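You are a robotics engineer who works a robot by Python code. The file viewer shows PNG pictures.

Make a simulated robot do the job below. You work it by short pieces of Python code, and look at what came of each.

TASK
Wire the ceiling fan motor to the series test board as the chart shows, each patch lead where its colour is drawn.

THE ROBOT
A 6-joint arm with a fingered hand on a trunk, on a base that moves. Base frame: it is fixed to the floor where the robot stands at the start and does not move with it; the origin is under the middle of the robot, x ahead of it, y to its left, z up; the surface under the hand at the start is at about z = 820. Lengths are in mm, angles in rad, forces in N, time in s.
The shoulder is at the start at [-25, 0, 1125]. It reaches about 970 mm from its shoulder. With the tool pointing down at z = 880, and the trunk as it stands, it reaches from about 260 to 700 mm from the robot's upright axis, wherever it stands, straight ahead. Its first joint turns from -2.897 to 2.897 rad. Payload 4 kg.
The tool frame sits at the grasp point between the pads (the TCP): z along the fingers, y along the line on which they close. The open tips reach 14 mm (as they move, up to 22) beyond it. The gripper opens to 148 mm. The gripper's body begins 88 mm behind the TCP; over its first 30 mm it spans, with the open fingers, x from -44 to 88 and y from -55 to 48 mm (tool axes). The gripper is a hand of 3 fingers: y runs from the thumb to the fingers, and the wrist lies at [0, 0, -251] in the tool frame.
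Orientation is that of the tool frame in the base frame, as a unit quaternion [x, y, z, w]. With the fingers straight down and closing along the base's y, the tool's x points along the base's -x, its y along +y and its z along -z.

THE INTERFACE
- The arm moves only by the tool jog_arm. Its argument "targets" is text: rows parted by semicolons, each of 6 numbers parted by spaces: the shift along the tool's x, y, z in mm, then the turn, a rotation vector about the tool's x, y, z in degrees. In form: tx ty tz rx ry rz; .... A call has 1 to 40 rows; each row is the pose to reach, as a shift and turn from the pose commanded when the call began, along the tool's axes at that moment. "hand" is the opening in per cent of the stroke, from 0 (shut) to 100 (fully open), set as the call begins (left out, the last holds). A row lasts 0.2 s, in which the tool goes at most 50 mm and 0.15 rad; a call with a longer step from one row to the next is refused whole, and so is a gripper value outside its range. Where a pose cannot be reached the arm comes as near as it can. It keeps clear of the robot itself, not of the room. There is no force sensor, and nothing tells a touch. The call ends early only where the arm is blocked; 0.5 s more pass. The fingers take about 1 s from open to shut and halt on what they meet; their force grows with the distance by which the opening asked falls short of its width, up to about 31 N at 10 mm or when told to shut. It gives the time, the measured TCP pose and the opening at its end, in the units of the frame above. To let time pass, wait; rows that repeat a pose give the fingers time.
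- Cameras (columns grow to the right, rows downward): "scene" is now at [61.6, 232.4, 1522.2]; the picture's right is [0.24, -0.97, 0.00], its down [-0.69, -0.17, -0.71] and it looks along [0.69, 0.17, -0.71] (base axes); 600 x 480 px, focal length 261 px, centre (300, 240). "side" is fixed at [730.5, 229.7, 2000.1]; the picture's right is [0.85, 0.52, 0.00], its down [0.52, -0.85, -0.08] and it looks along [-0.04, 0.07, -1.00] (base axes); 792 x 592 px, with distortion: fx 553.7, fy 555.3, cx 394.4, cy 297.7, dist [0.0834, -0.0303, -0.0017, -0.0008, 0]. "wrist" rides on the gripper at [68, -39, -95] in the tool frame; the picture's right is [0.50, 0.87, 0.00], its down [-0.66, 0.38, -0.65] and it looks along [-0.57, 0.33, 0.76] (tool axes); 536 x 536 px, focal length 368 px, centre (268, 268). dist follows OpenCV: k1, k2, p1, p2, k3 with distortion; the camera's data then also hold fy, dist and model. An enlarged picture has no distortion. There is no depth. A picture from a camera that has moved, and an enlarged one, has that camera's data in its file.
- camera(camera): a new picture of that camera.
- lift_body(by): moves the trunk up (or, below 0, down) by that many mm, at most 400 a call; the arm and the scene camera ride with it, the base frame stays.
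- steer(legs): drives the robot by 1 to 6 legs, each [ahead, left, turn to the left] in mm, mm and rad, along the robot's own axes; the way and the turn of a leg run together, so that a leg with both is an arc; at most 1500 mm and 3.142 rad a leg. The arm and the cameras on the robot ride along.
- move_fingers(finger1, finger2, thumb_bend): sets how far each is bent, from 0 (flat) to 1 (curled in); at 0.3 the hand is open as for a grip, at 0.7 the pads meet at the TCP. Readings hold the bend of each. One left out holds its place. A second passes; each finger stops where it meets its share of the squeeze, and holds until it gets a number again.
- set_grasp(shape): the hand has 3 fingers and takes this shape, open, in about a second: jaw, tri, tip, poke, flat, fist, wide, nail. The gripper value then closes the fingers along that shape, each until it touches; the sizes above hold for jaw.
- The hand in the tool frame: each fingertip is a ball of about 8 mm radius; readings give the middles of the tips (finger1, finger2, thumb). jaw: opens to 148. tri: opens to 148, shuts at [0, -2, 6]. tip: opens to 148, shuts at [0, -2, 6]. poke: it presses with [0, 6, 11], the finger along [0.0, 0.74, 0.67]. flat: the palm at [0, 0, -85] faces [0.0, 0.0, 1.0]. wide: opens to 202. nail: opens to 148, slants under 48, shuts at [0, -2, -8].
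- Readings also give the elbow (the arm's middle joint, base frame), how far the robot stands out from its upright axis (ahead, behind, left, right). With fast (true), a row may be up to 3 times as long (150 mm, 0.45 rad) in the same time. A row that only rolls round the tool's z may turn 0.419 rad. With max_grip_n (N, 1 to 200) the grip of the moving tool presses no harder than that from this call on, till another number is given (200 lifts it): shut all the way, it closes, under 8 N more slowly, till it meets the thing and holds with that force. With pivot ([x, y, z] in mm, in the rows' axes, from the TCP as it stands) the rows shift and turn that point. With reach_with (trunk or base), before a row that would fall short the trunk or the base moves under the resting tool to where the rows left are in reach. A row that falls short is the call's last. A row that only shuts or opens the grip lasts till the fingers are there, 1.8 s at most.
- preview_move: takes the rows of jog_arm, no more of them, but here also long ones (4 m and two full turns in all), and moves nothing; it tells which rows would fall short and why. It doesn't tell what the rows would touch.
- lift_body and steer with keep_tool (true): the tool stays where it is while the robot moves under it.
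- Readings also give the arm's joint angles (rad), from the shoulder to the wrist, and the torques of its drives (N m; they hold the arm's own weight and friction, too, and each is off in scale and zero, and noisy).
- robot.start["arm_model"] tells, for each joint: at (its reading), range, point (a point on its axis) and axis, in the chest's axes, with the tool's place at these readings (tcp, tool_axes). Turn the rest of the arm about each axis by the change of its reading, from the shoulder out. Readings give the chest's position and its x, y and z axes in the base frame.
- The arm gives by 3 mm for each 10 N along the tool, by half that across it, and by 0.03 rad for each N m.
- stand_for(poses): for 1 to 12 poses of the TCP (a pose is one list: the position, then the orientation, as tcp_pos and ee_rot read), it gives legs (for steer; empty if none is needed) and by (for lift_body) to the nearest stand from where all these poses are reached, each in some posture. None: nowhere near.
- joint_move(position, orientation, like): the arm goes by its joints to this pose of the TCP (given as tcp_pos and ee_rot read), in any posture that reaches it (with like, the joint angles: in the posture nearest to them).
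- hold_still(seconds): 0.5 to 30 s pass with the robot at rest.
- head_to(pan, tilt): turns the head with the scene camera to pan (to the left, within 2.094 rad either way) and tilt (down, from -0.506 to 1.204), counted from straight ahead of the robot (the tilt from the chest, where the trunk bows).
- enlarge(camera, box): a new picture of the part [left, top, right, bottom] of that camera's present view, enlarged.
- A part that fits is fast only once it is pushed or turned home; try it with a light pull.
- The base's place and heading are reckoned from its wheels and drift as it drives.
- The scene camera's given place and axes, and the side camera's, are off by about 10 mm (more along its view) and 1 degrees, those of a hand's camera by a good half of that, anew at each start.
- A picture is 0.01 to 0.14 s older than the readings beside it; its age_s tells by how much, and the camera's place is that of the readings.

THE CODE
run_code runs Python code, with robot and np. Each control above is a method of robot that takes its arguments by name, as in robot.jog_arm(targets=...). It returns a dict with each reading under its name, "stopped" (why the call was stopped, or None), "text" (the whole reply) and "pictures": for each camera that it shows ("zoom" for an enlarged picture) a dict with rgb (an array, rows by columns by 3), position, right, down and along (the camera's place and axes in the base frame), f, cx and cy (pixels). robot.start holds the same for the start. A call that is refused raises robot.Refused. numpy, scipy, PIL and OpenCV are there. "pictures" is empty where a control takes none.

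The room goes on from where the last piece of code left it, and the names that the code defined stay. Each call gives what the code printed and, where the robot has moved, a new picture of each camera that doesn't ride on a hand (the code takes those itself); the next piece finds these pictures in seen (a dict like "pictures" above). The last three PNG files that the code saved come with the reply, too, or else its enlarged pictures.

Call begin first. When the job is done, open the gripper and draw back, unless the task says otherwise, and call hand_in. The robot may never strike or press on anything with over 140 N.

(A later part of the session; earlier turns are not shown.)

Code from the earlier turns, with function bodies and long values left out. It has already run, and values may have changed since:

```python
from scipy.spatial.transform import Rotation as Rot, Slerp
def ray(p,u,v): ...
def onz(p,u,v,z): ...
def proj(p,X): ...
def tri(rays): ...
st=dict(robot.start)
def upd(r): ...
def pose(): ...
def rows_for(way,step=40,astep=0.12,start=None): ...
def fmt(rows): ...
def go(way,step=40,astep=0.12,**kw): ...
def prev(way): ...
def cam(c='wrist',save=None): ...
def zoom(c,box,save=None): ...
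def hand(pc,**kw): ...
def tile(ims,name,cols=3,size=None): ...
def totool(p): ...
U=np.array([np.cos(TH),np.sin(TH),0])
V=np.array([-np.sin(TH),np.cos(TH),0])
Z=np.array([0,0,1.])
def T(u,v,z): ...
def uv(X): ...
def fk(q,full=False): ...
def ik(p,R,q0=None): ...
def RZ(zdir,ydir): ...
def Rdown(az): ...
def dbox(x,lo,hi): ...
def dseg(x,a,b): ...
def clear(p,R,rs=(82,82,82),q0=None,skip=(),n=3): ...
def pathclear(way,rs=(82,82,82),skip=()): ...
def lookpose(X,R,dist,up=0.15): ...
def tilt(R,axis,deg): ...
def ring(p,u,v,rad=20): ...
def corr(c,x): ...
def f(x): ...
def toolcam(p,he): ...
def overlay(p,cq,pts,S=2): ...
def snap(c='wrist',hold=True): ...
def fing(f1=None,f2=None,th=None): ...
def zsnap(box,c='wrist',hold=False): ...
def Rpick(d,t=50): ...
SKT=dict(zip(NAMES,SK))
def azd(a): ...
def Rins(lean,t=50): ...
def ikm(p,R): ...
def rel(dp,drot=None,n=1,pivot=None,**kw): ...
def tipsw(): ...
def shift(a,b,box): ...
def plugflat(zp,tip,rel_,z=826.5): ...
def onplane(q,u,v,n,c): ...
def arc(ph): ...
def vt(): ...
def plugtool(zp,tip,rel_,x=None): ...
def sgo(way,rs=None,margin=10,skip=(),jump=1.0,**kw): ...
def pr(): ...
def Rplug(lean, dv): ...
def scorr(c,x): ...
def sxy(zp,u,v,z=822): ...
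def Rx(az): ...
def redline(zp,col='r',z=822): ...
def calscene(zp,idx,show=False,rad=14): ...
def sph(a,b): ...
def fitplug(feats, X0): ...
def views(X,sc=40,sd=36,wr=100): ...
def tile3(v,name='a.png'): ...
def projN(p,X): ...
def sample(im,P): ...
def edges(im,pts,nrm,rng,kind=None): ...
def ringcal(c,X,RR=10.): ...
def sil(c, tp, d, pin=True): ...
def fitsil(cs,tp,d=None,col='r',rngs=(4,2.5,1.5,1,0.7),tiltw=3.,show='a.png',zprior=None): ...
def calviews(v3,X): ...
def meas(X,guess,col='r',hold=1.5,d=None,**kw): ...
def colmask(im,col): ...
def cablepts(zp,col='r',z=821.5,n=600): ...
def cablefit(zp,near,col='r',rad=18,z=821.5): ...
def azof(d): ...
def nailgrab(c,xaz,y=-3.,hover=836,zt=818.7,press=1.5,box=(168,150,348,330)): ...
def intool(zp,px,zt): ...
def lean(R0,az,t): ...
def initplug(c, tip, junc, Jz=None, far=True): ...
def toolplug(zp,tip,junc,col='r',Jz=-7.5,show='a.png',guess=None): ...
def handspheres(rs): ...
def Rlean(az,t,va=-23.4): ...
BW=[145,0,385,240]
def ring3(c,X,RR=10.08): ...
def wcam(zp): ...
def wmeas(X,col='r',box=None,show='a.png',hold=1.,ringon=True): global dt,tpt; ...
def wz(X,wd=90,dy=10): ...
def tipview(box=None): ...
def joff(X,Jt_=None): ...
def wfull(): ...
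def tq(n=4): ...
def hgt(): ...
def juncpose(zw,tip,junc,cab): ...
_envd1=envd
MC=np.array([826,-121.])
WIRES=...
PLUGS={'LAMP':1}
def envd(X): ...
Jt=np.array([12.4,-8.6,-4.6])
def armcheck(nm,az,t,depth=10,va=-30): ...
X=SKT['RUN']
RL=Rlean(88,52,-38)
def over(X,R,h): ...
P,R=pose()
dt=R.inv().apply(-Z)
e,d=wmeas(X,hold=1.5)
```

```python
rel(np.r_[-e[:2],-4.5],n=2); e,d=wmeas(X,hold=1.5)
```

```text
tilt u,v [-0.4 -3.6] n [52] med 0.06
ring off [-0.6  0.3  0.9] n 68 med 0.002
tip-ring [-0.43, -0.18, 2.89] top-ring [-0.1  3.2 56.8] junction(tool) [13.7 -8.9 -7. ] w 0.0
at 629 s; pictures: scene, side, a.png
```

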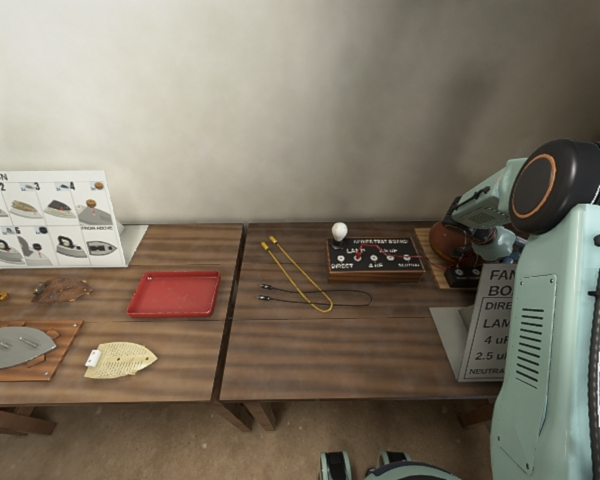

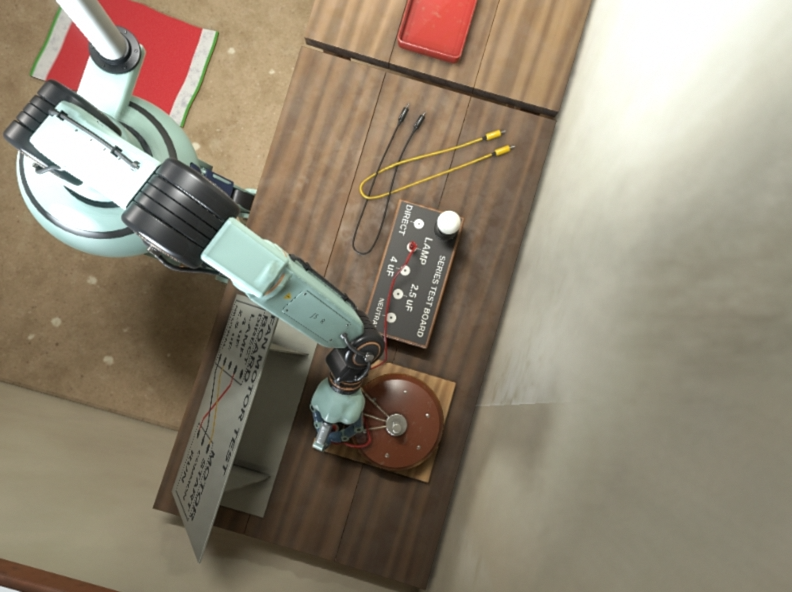

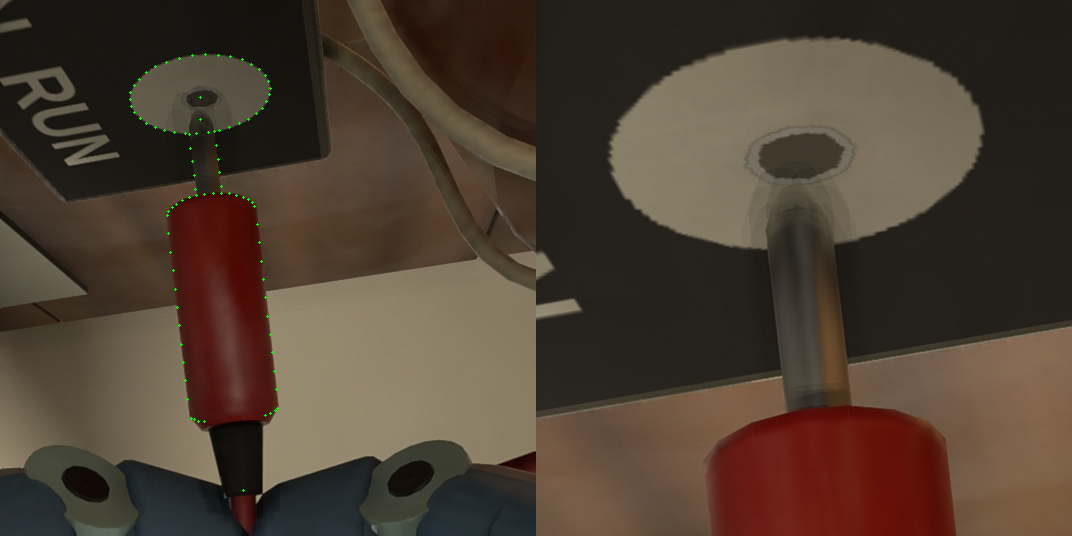

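```python
BT=[190,5,280,95]
ims=[]
rel(0.45*U-0.6*V+[0,0,-1.5]); ims.append(tipview())
rel([0,0,-1.5]); ims.append(tipview())
rel([0,0,-1.5]); ims.append(tipview())
tile3(ims,'a.png')
```

```text
at 632 s; pictures: scene, side, a.png
```

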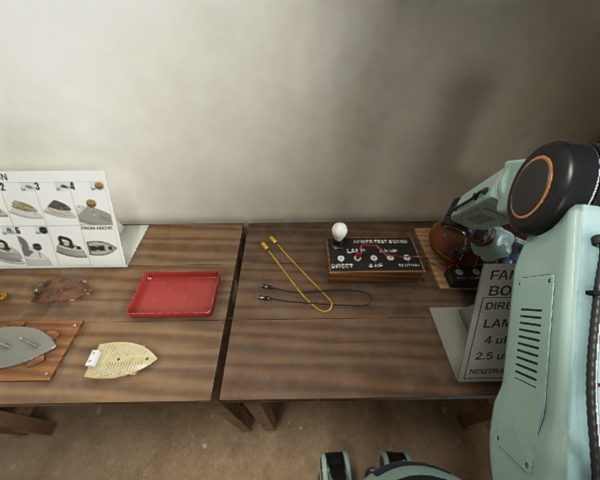

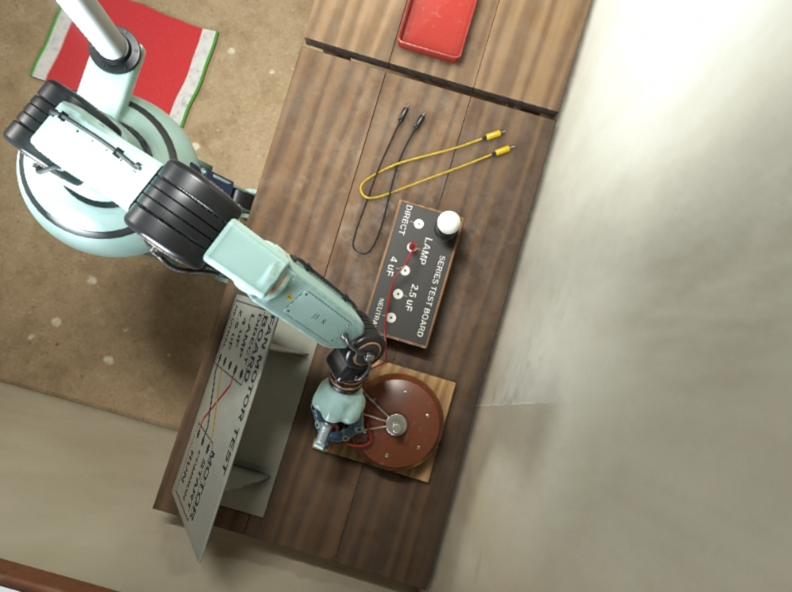

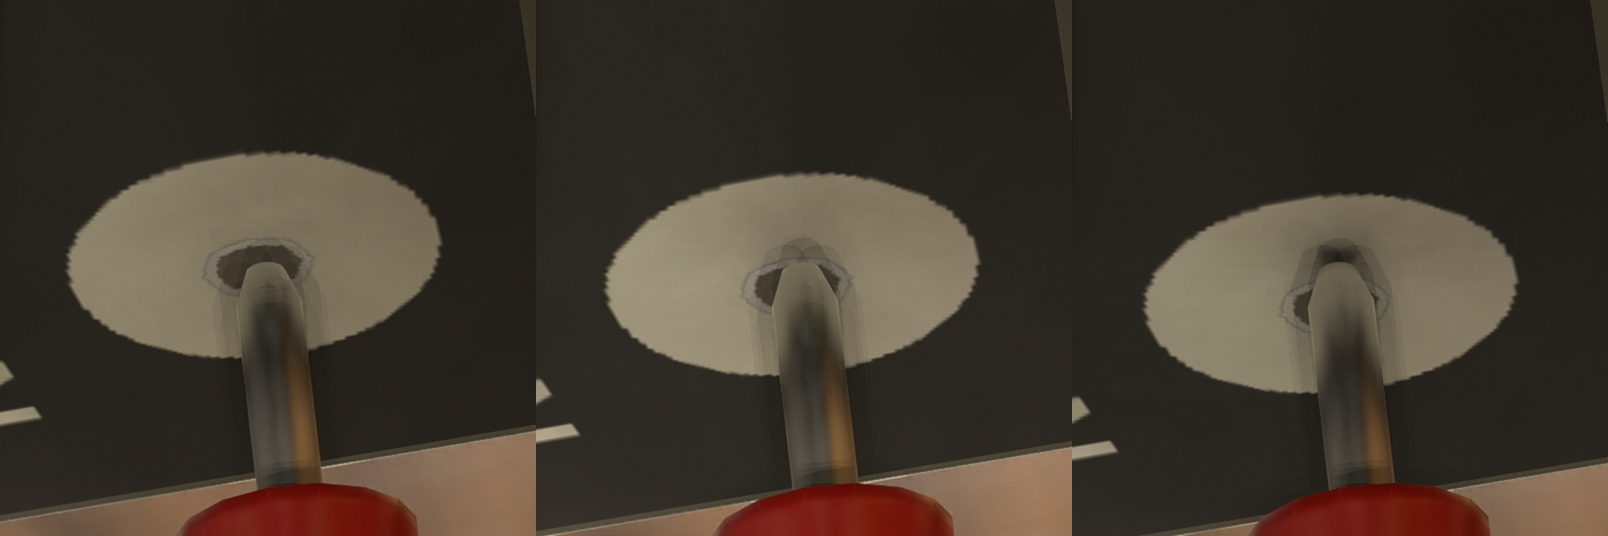

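```python
ims=[]
rel([0,0,1.0]); rel(-4.0*azd(88)-0.2*U,n=3); upd(robot.hold_still(seconds=1)); ims.append(tipview())
rel([0,0,-1.5]); ims.append(tipview())
rel([0,0,-1.5]); ims.append(tipview())
tile3(ims,'a.png')
```

```text
at 637 s; pictures: scene, side, a.png
```

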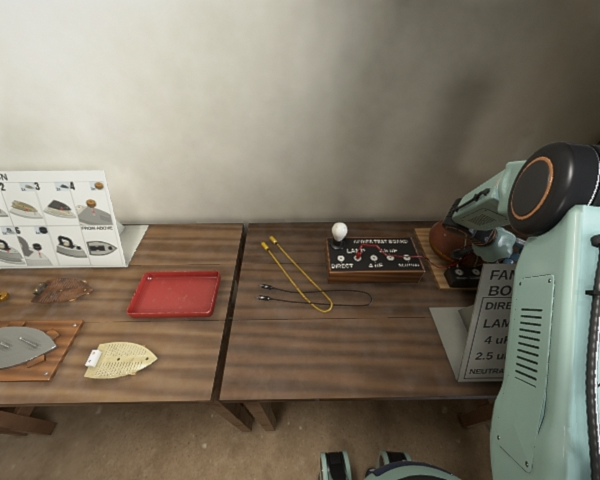

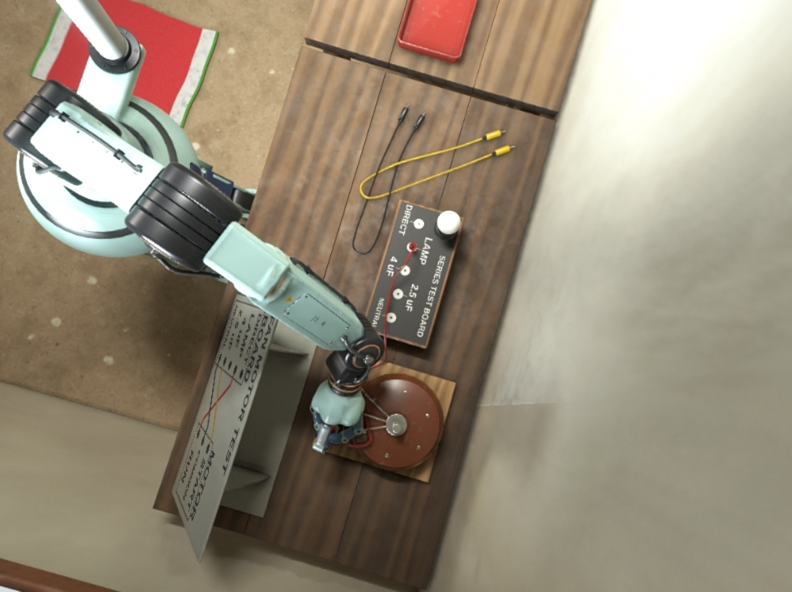

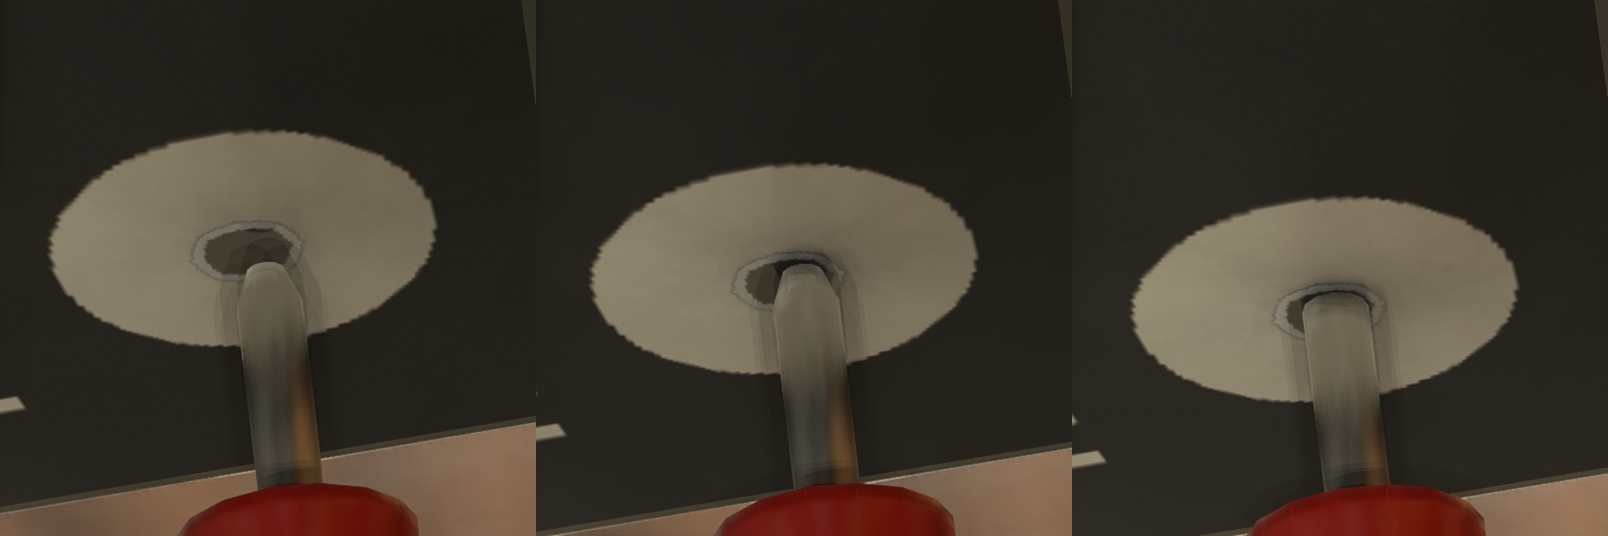

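```python
ims=[]
B2=[125,20,365,260]
rel(-1.0*azd(88)-0.8*U+[0,0,-2]); ims.append(zsnap(B2,hold=True))
for i in range(2):
    rel([0,0,-2.5]); ims.append(zsnap(B2,hold=True))
tile3(ims,'a.png'); pr()
```

```text
[ 709.3 -187.5  924.1] [[8.1, 3.9, -7.7], [-8.5, 4.3, -6.9], [0.0, -7.8, -8.1]] [925.7 935.7 925.2] 0.2
at 640 s; pictures: scene, side, a.png
```

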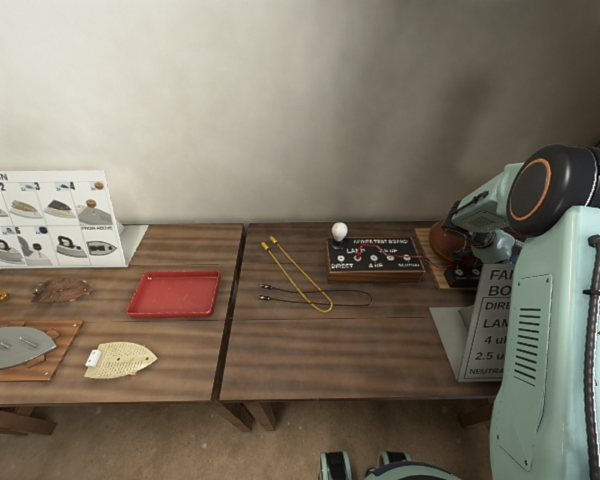

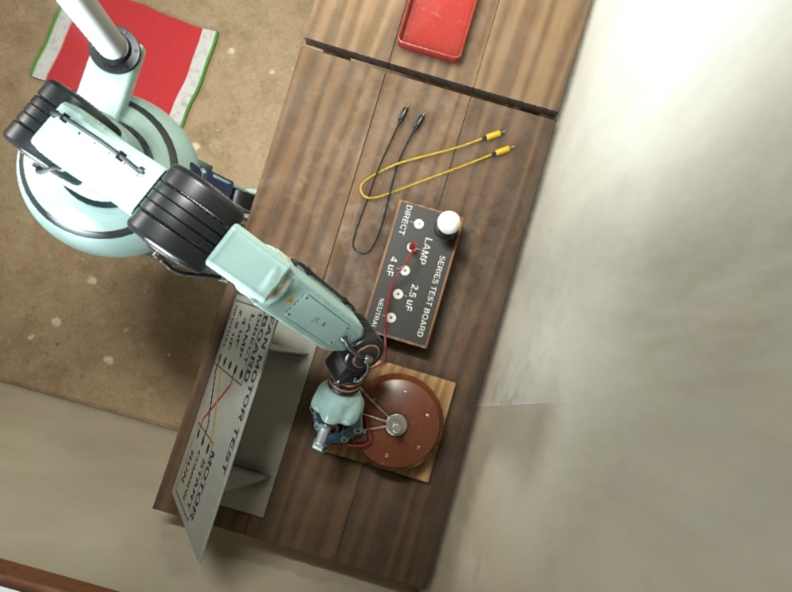

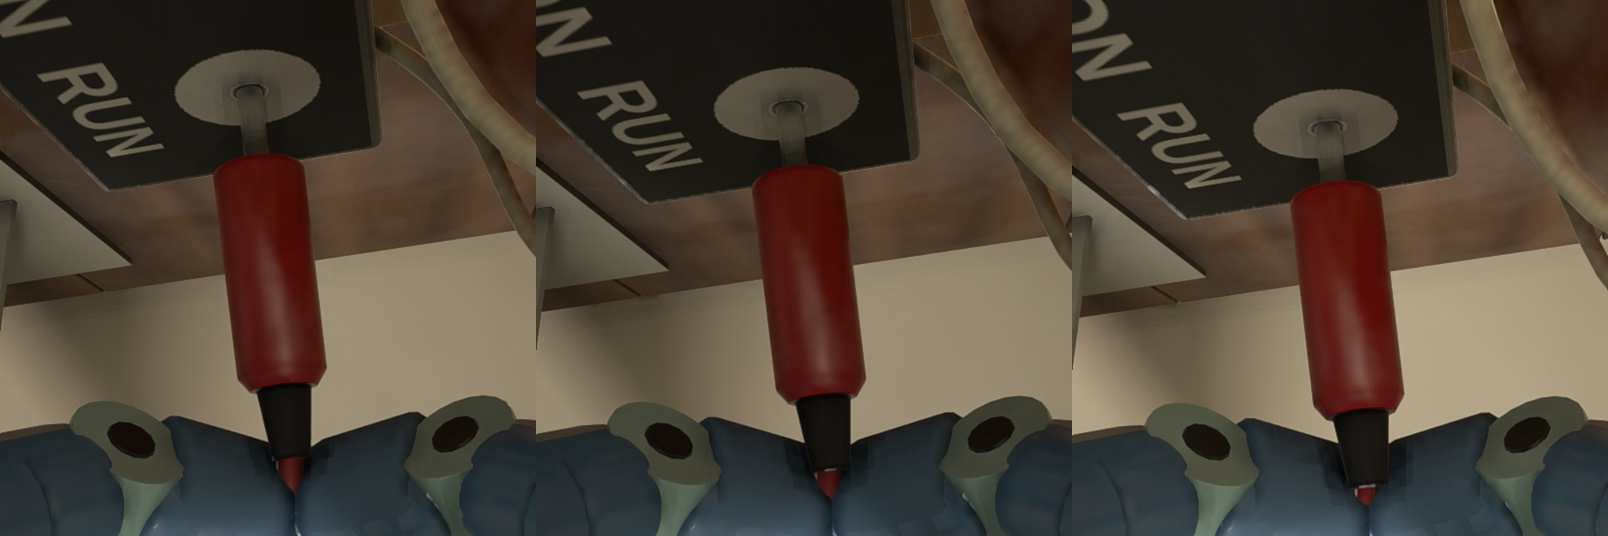

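```python
def inmeas(X,col='r',box=None,depth=5,show='b.png'):
    zw=zsnap(box or B2,hold=True); c=wcam(zw); Xr=ring3(c,X); P,R=pose()
    tp,d=fitsil([c],Xr-Z*depth,-Z,col=col,tiltw=0.01,show=show,rngs=(3,2,1,0.7,0.5))
    print('tip-ring',uv(tp-Xr),'top-ring',uv(tp-54*d-Xr),'junction(tool)',R.inv().apply(tp-54*d-P)); return zw
inmeas(X)
ims=[]
hand(0,max_grip_n=12); ims.append(zsnap(B2,hold=True))
for i in range(2):
    rel([0,0,-2]); ims.append(zsnap(B2,hold=True))
tile3(ims,'a.png'); pr(); P,R=pose(); print(clear(P,R,(8,8,9),np.array(st['joint angles']),n=4)[2])
```

```text
ring off [-1.1  1.2  2.1] n 68 med 0.007
tilt u,v [-1.  -6.7] n [51] med 0.06
tip-ring [-0.4 -3.9 -4.1] top-ring [ 0.5  2.4 49.5] junction(tool) [ 12.9  -7.1 -13.1]
nail 0 w 0.2 [0.75, 0.75, 0.64] [[7.8, 3.1, -8.1], [-6.8, 2.6, -8.3], [-0.5, -6.9, -8.9]]
[ 709.4 -188.5  920.2] [[7.6, 2.8, -7.7], [-6.8, 2.6, -8.3], [-0.5, -6.9, -8.9]] [921.5 930.8 922.6] 0.2
[(5.0, 'kn', 'wire'), (8.3, 'mid', 'wire'), (11.4, 'kn', 'motor'), (13.8, 'mid', 'motor')]
at 644 s; pictures: scene, side, b.png, a.png
```

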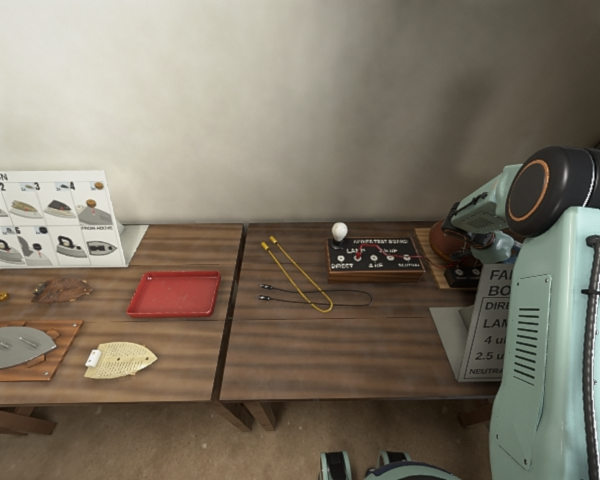

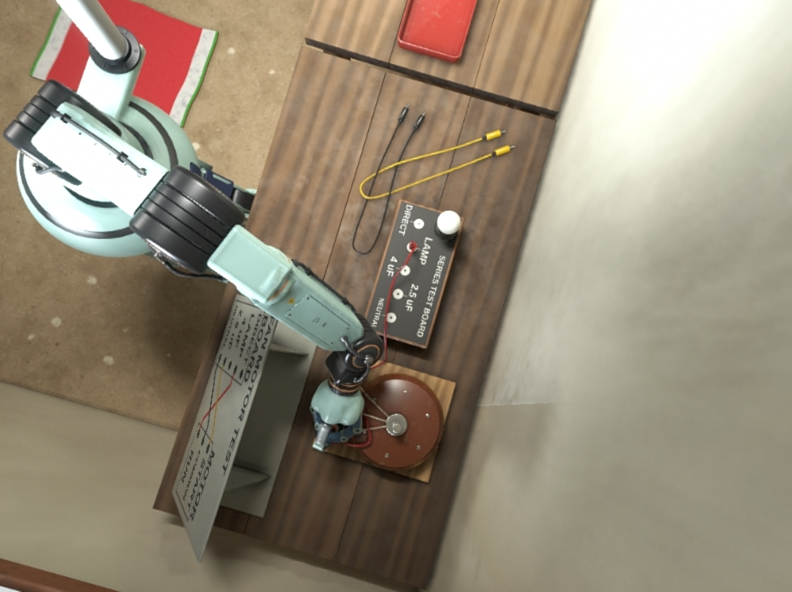

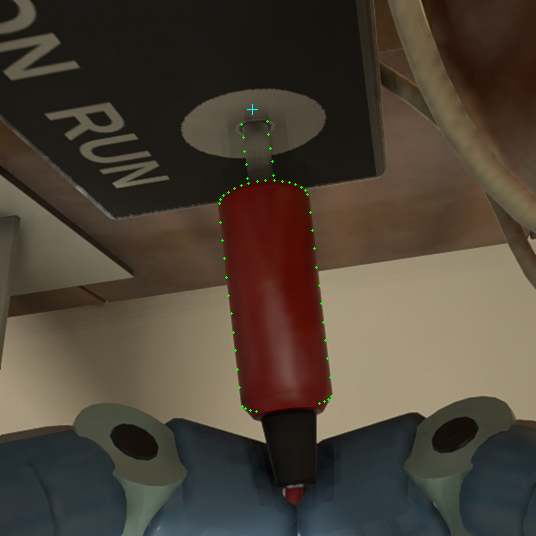

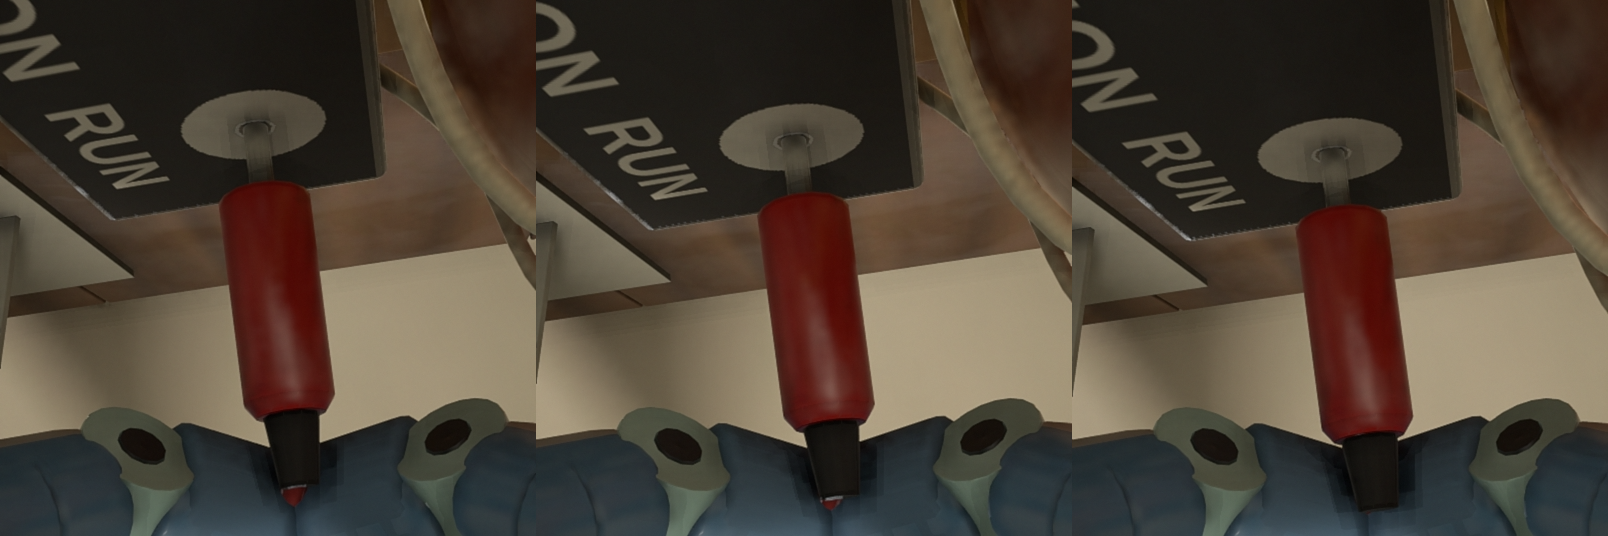

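```python
ims=[]
rel(-2.5*azd(88)-1.0*U); ims.append(zsnap(B2,hold=True))
rel(-2*azd(88)-0.7*U); ims.append(zsnap(B2,hold=True))
ims.append(zsnap([200,180,310,290]))
tile3(ims,'a.png'); inmeas(X); pr()
```

```text
ring off [-0.3  0.8  1.6] n 68 med 0.002
tilt u,v [-0.6 -3.1] n [49] med 0.04
tip-ring [-0.4 -4.1 -4.5] top-ring [ 0.2 -1.2 49.4] junction(tool) [ 11.5  -4.6 -16.6]
[ 708.7 -192.6  919.5] [[7.6, 2.8, -7.7], [-6.8, 2.6, -8.3], [-0.5, -6.9, -8.9]] [920.8 930.1 921.9] 0.2
at 647 s; pictures: scene, side, a.png, b.png
```

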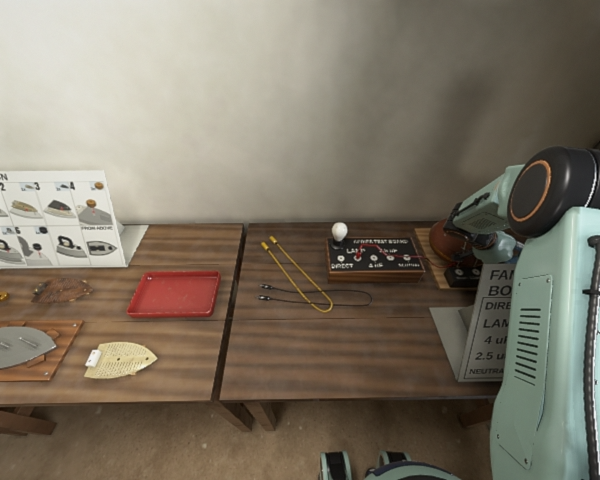

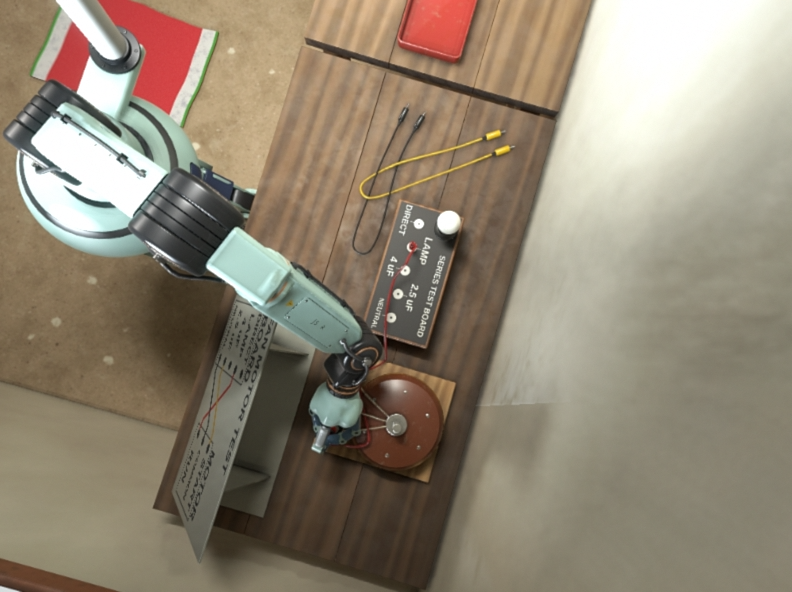

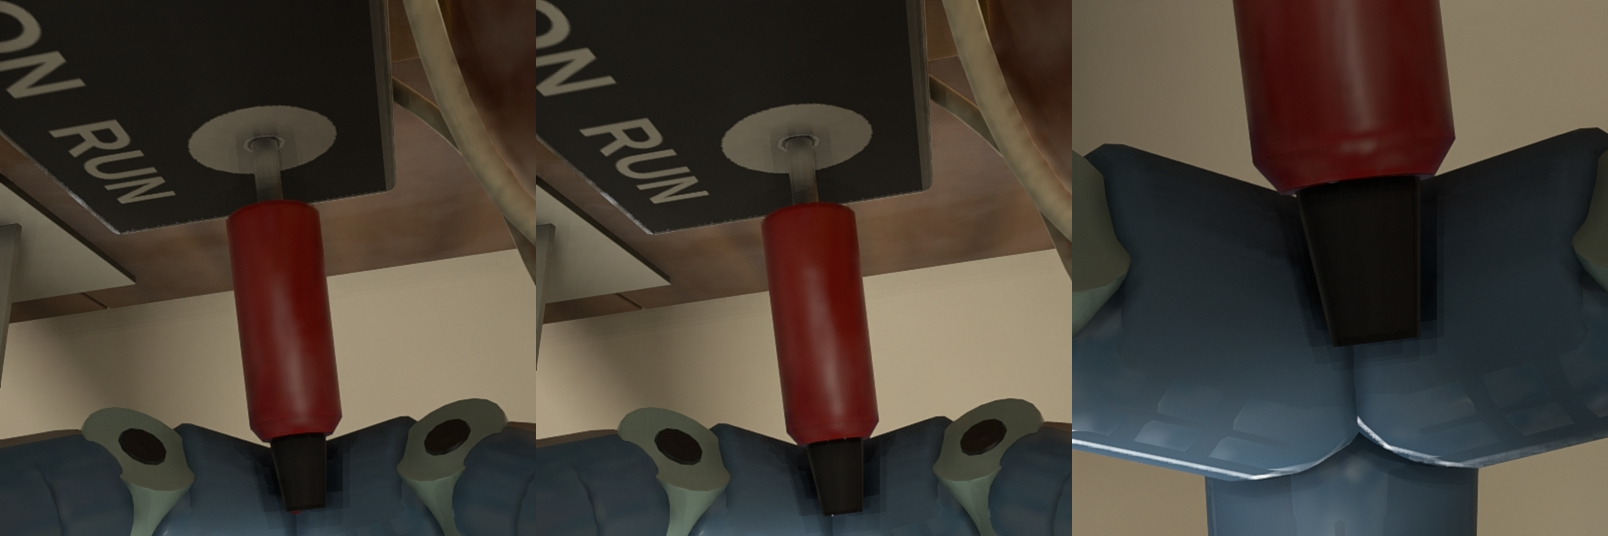

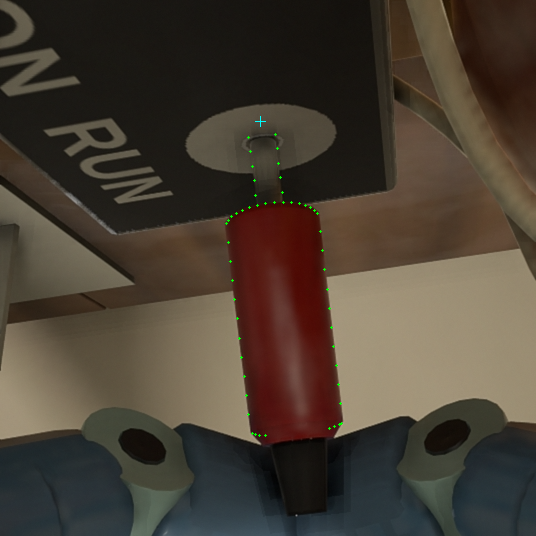

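```python
P,R=pose(); q0=np.array(st['joint angles']); Cp=np.array([3.5,-3,-4.])
for dl in (0,8,14):
    Rn=Rot.from_rotvec(np.cross(Z,azd(88))*np.radians(-dl))*R
    for dz in (-8,-12):
        pn=P+R.apply(Cp)-Rn.apply(Cp)+[0,0,dz]+3*azd(88)
        print(dl,dz,clear(pn,Rn,(8,8,9),q0,n=5)[2])
```

```text
0 -8 [(-2.2, 'kn', 'wire'), (2.0, 'mid', 'wire'), (3.4, 'kn', 'motor'), (5.9, 'mid', 'motor'), (11.1, 'fore', 'chart')]
0 -12 [(-5.3, 'kn', 'wire'), (-0.4, 'kn', 'motor'), (-0.2, 'mid', 'wire'), (2.5, 'mid', 'motor'), (9.6, 'fore', 'chart')]
8 -8 [(1.3, 'kn', 'wire'), (4.0, 'mid', 'wire'), (7.7, 'kn', 'motor'), (8.4, 'mid', 'motor'), (16.3, 'dj', 'wire')]
8 -12 [(-2.2, 'kn', 'wire'), (1.4, 'mid', 'wire'), (3.9, 'kn', 'motor'), (4.8, 'mid', 'motor'), (14.3, 'dj', 'motor')]
14 -8 [(4.0, 'kn', 'wire'), (5.7, 'mid', 'wire'), (10.2, 'mid', 'motor'), (10.7, 'kn', 'motor'), (16.6, 'dj', 'wire')]
14 -12 [(0.4, 'kn', 'wire'), (2.9, 'mid', 'wire'), (6.6, 'mid', 'motor'), (6.9, 'kn', 'motor'), (14.6, 'dj', 'motor')]
at 647 s; pictures: none, as the robot has not moved
```

```python
ims=[]
rv=np.cross(Z,azd(88))*np.radians(-12)
rel(np.array([0,0,-3.5])+0.5*azd(88),rv,n=6,pivot=Cp); ims.append(zsnap(B2,hold=True)); print(st['joint torques'])
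for i in range(2):
    rel(np.array([0,0,-2.5])+1.0*azd(88)); ims.append(zsnap(B2,hold=True)); print(st['joint torques'])
tile3(ims,'a.png'); inmeas(X); pr(); P,R=pose(); print(clear(P,R,(8,8,9),np.array(st['joint angles']),n=4)[2])
```

```text
[1.48, -21.64, 0.05, -5.61, -0.5, 0.23, -0.04]
[1.39, -21.54, -0.05, -5.54, -0.4, 0.12, -0.14]
[1.32, -20.88, -0.01, -5.62, -0.27, 0.18, -0.07]
ring off [-0.6  0.7  1.8] n 68 med 0.006
tilt u,v [ 1.7 -4.9] n [53] med 0.07
tip-ring [-0.3 -3.6 -4.9] top-ring [-1.9  1.  48.9] junction(tool) [  8.8  -4.1 -20.2]
[ 707.6 -190.3  910.3] [[6.9, 3.1, -9.1], [-6.0, 3.3, -8.6], [0.0, -6.0, -8.6]] [915.1 921.2 914.5] 0.2
[(4.3, 'kn', 'wire'), (6.5, 'mid', 'wire'), (10.6, 'mid', 'motor'), (10.8, 'kn', 'motor')]
at 651 s; pictures: scene, side, a.png, b.png
```

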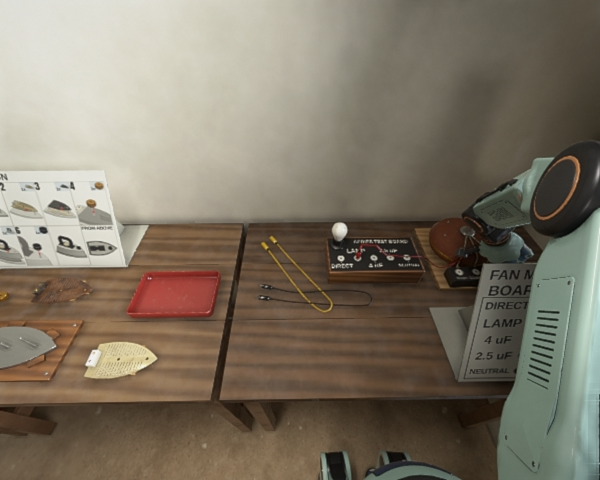

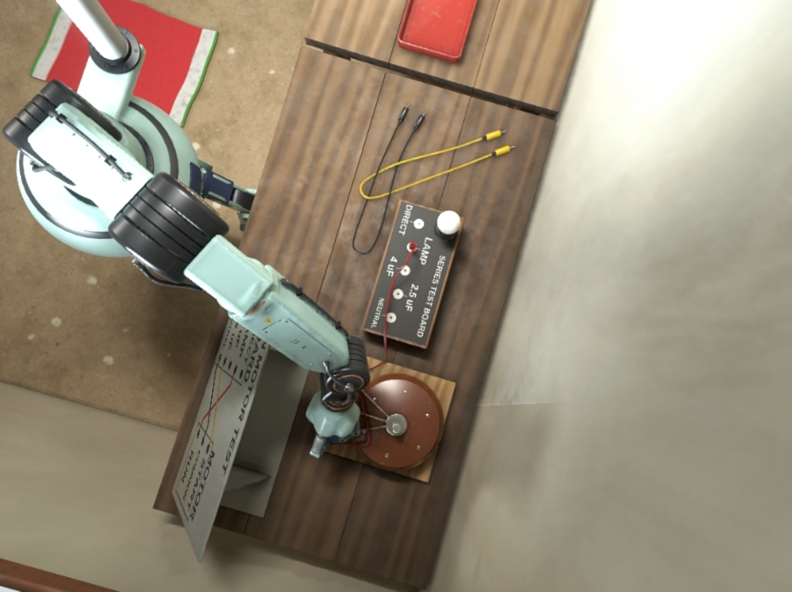

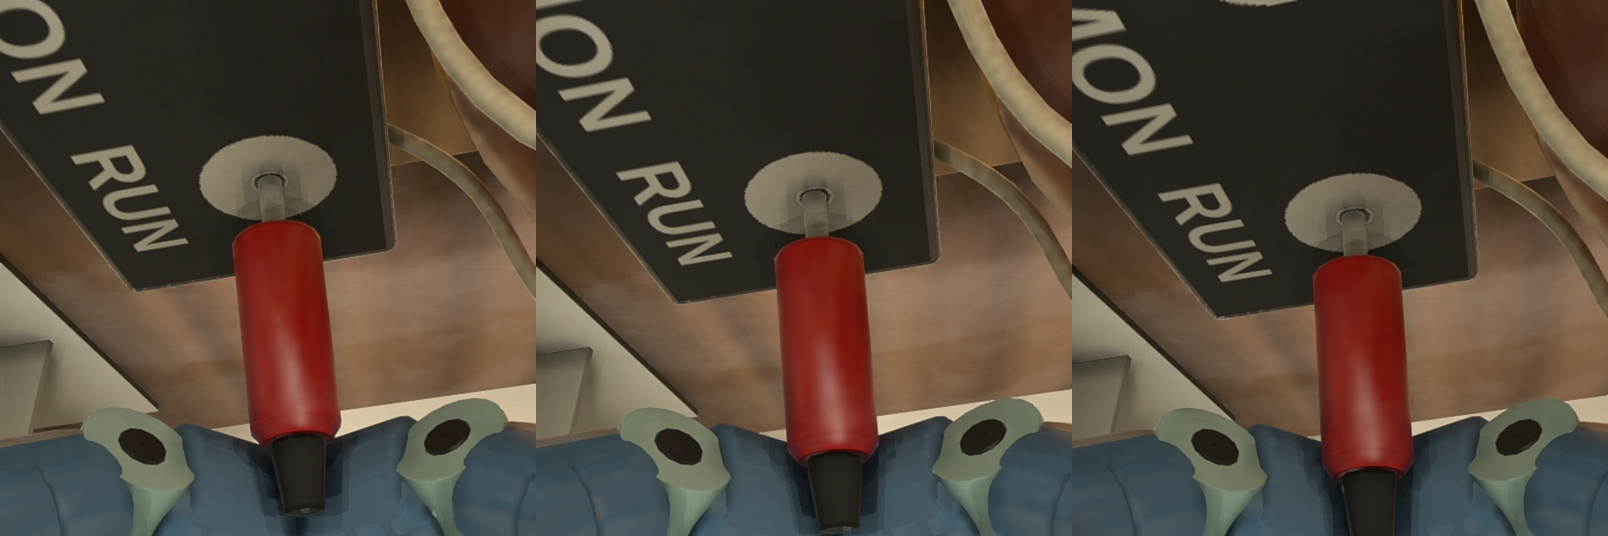

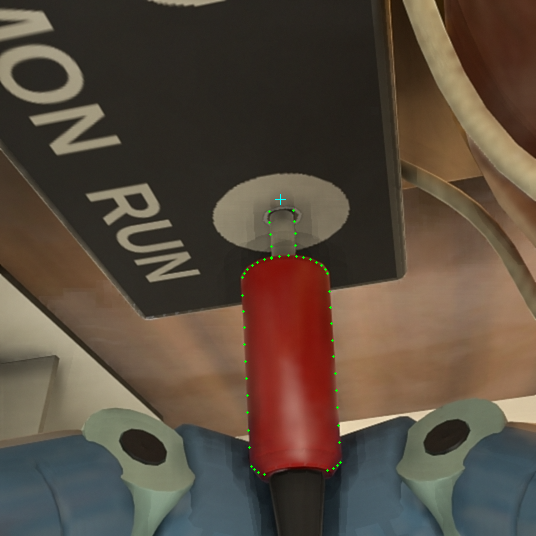

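```python
B2=[135,60,375,300]
ims=[zsnap(B2,hold=True)]
for i in range(2):
    rel(np.array([0,0,-1.8])+0.5*azd(88)+0.5*U); ims.append(zsnap(B2,hold=True)); print(st['joint torques'])
tile3(ims,'a.png'); inmeas(X); pr(); P,R=pose(); print(clear(P,R,(8,8,9),np.array(st['joint angles']),n=4)[2]); tile3([wfull()],'c.png')
```

```text
[0.77, -20.87, -0.31, -5.37, -0.32, 0.06, -0.1]
[1.08, -20.22, 0.31, -4.9, -0.15, -0.06, -0.12]
ring off [-1.2  0.7  1.1] n 72 med 0.014
tilt u,v [ 0.2 -7.8] n [52] med 0.04
tip-ring [-0.4 -3.5 -5.5] top-ring [-0.5  3.8 48. ] junction(tool) [  8.4  -3.7 -22.5]
[ 708.2 -188.6  906.7] [[5.8, 2.9, -9.2], [-6.3, 1.8, -8.1], [0.0, -6.0, -8.6]] [912.  916.8 910.9] 0.2
[(0.7, 'kn', 'wire'), (2.8, 'mid', 'wire'), (6.7, 'mid', 'motor'), (6.9, 'kn', 'motor')]
at 654 s; pictures: scene, side, a.png, b.png, c.png
```

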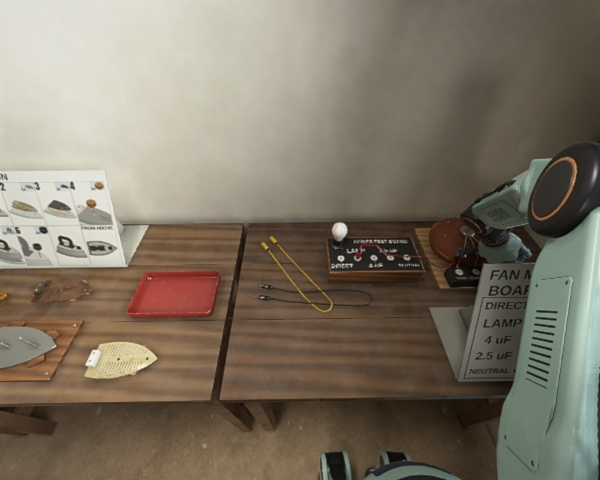

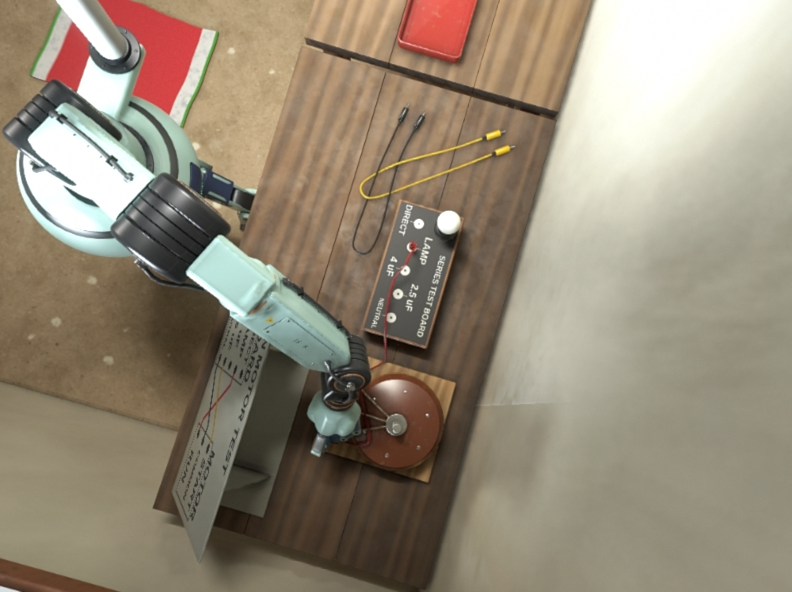

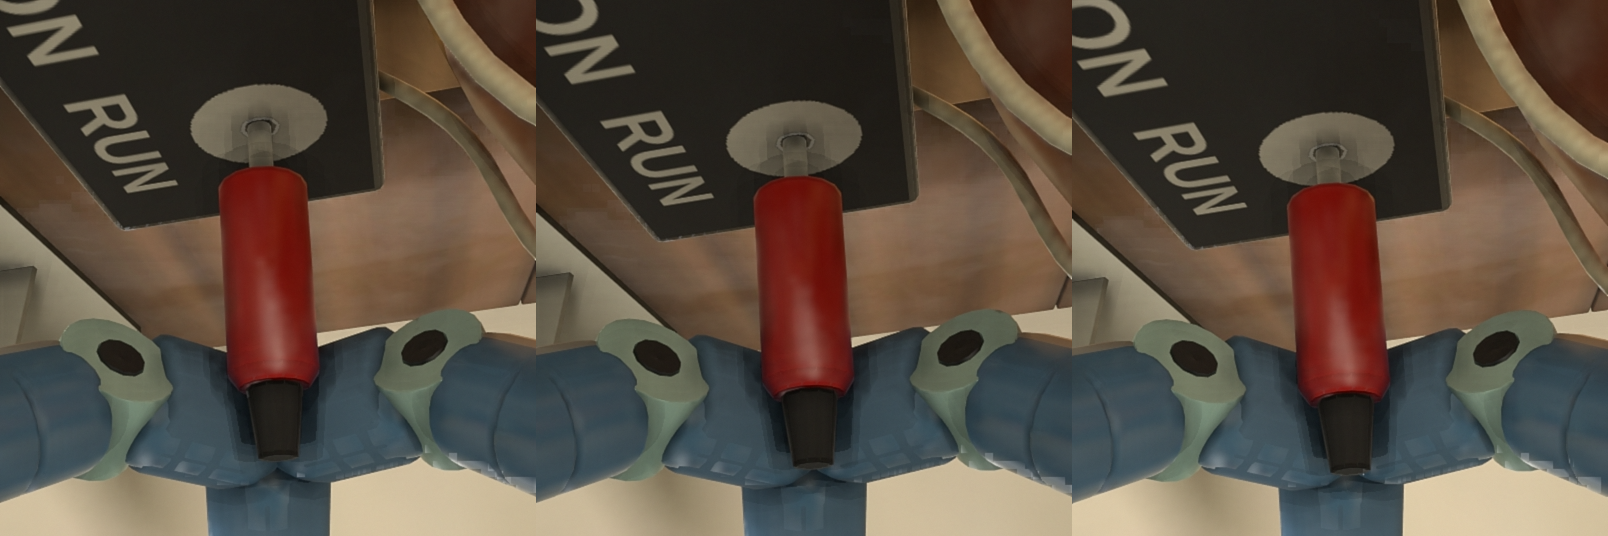

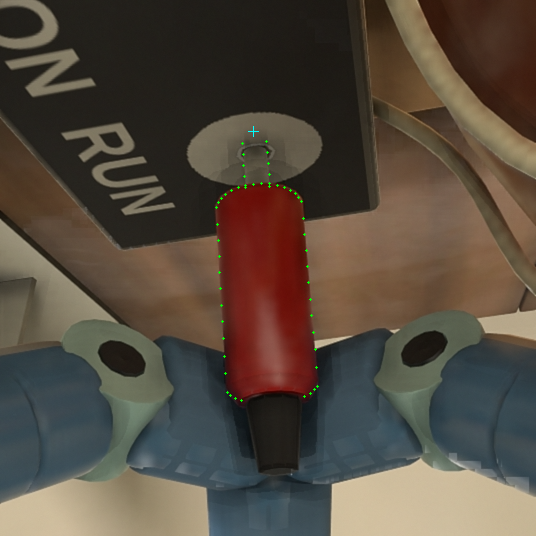

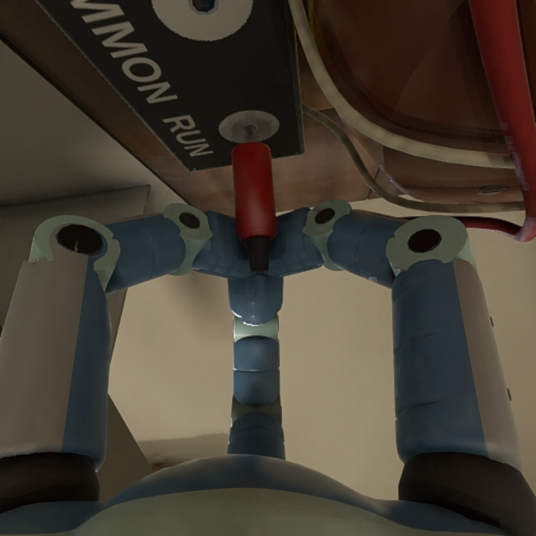

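```python
ims=[]
rv=np.cross(Z,azd(88))*np.radians(-5)+azd(88)*np.radians(-4)
P,R=pose(); Rn=Rot.from_rotvec(rv)*R; pn=P+R.apply(Cp)-Rn.apply(Cp)+[0,0,-3]-3*azd(88); print(clear(pn,Rn,(8,8,9),np.array(st['joint angles']),n=4)[2])
rel(-3*azd(88)+[0,0,-0.5]); ims.append(zsnap(B2,hold=True)); print(st['joint torques'])
rel(np.array([0,0,-2.5]),rv,n=4,pivot=Cp); ims.append(zsnap(B2,hold=True)); print(st['joint torques'])
tile3(ims,'a.png'); inmeas(X); pr(); P,R=pose(); print(clear(P,R,(8,8,9),np.array(st['joint angles']),n=4)[2])
```

```text
[(3.7, 'kn', 'wire'), (5.6, 'mid', 'wire'), (8.7, 'mid', 'motor'), (10.1, 'kn', 'motor')]
[1.3, -20.96, -0.3, -4.82, -0.28, 0.1, -0.12]
[1.11, -20.65, 0.01, -5.36, -0.25, 0.03, -0.12]
ring off [-0.7  0.2  2.5] n 57 med 0.01
tilt u,v [ 1.  -1.7] n [49] med 0.03
tip-ring [-0.2 -3.2 -8.4] top-ring [-1.2 -1.5 45.5] junction(tool) [  8.5  -3.  -21.6]
[ 708.4 -192.6  904.1] [[6.2, 4.3, -8.7], [-6.2, 2.1, -7.4], [0.0, -6.0, -8.6]] [910.5 913.5 908.6] 0.2
[(4.7, 'kn', 'wire'), (6.6, 'mid', 'wire'), (9.7, 'mid', 'motor'), (11.2, 'kn', 'motor')]
at 658 s; pictures: scene, side, a.png, b.png
```

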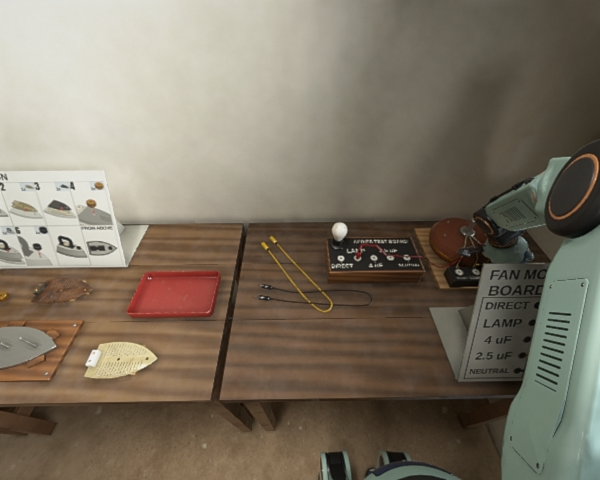

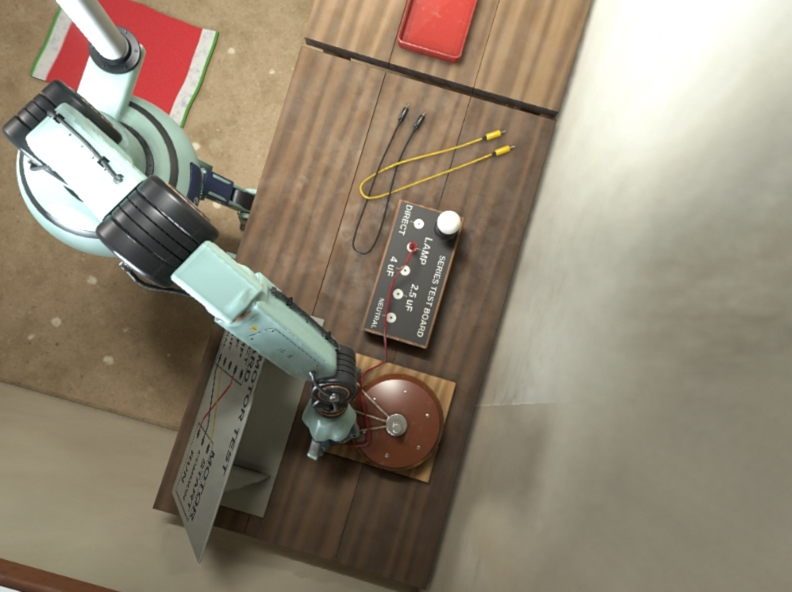

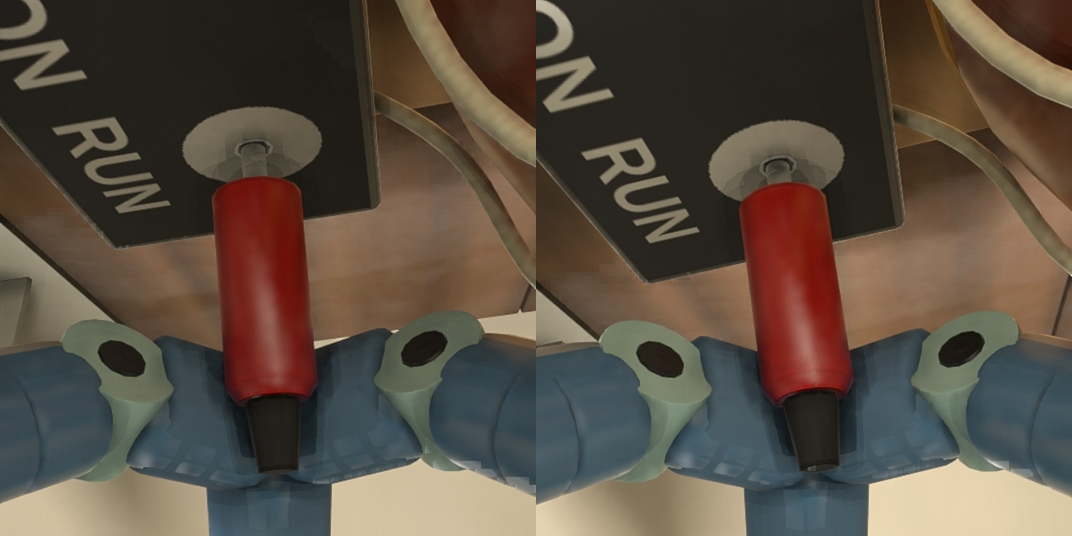

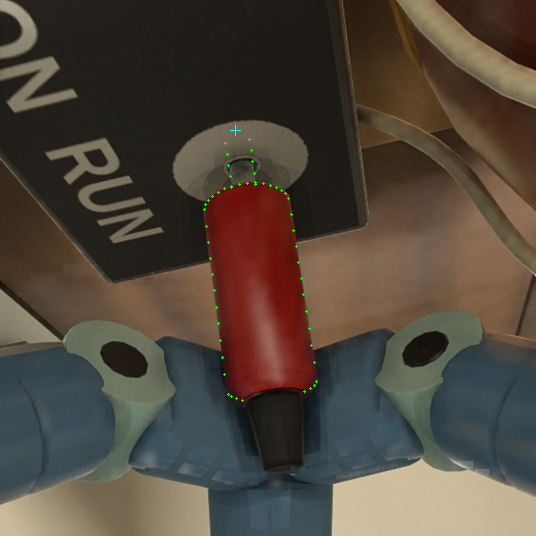

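```python
ims=[]
rel([0,0,1.5]); hand(14); upd(robot.hold_still(seconds=0.5)); ims.append(wfull())
rel([0,0,20],n=4); ims.append(wfull())
rel([0,0,40],n=5); ims.append(wfull())
tile3(ims,'a.png')
```

```text
nail 14 w 22.1 [0.69, 0.7, 0.57] [[17.5, 10.2, -8.5], [-15.3, 9.1, -7.6], [-0.5, -18.6, -7.4]]
at 663 s; pictures: scene, side, a.png
```

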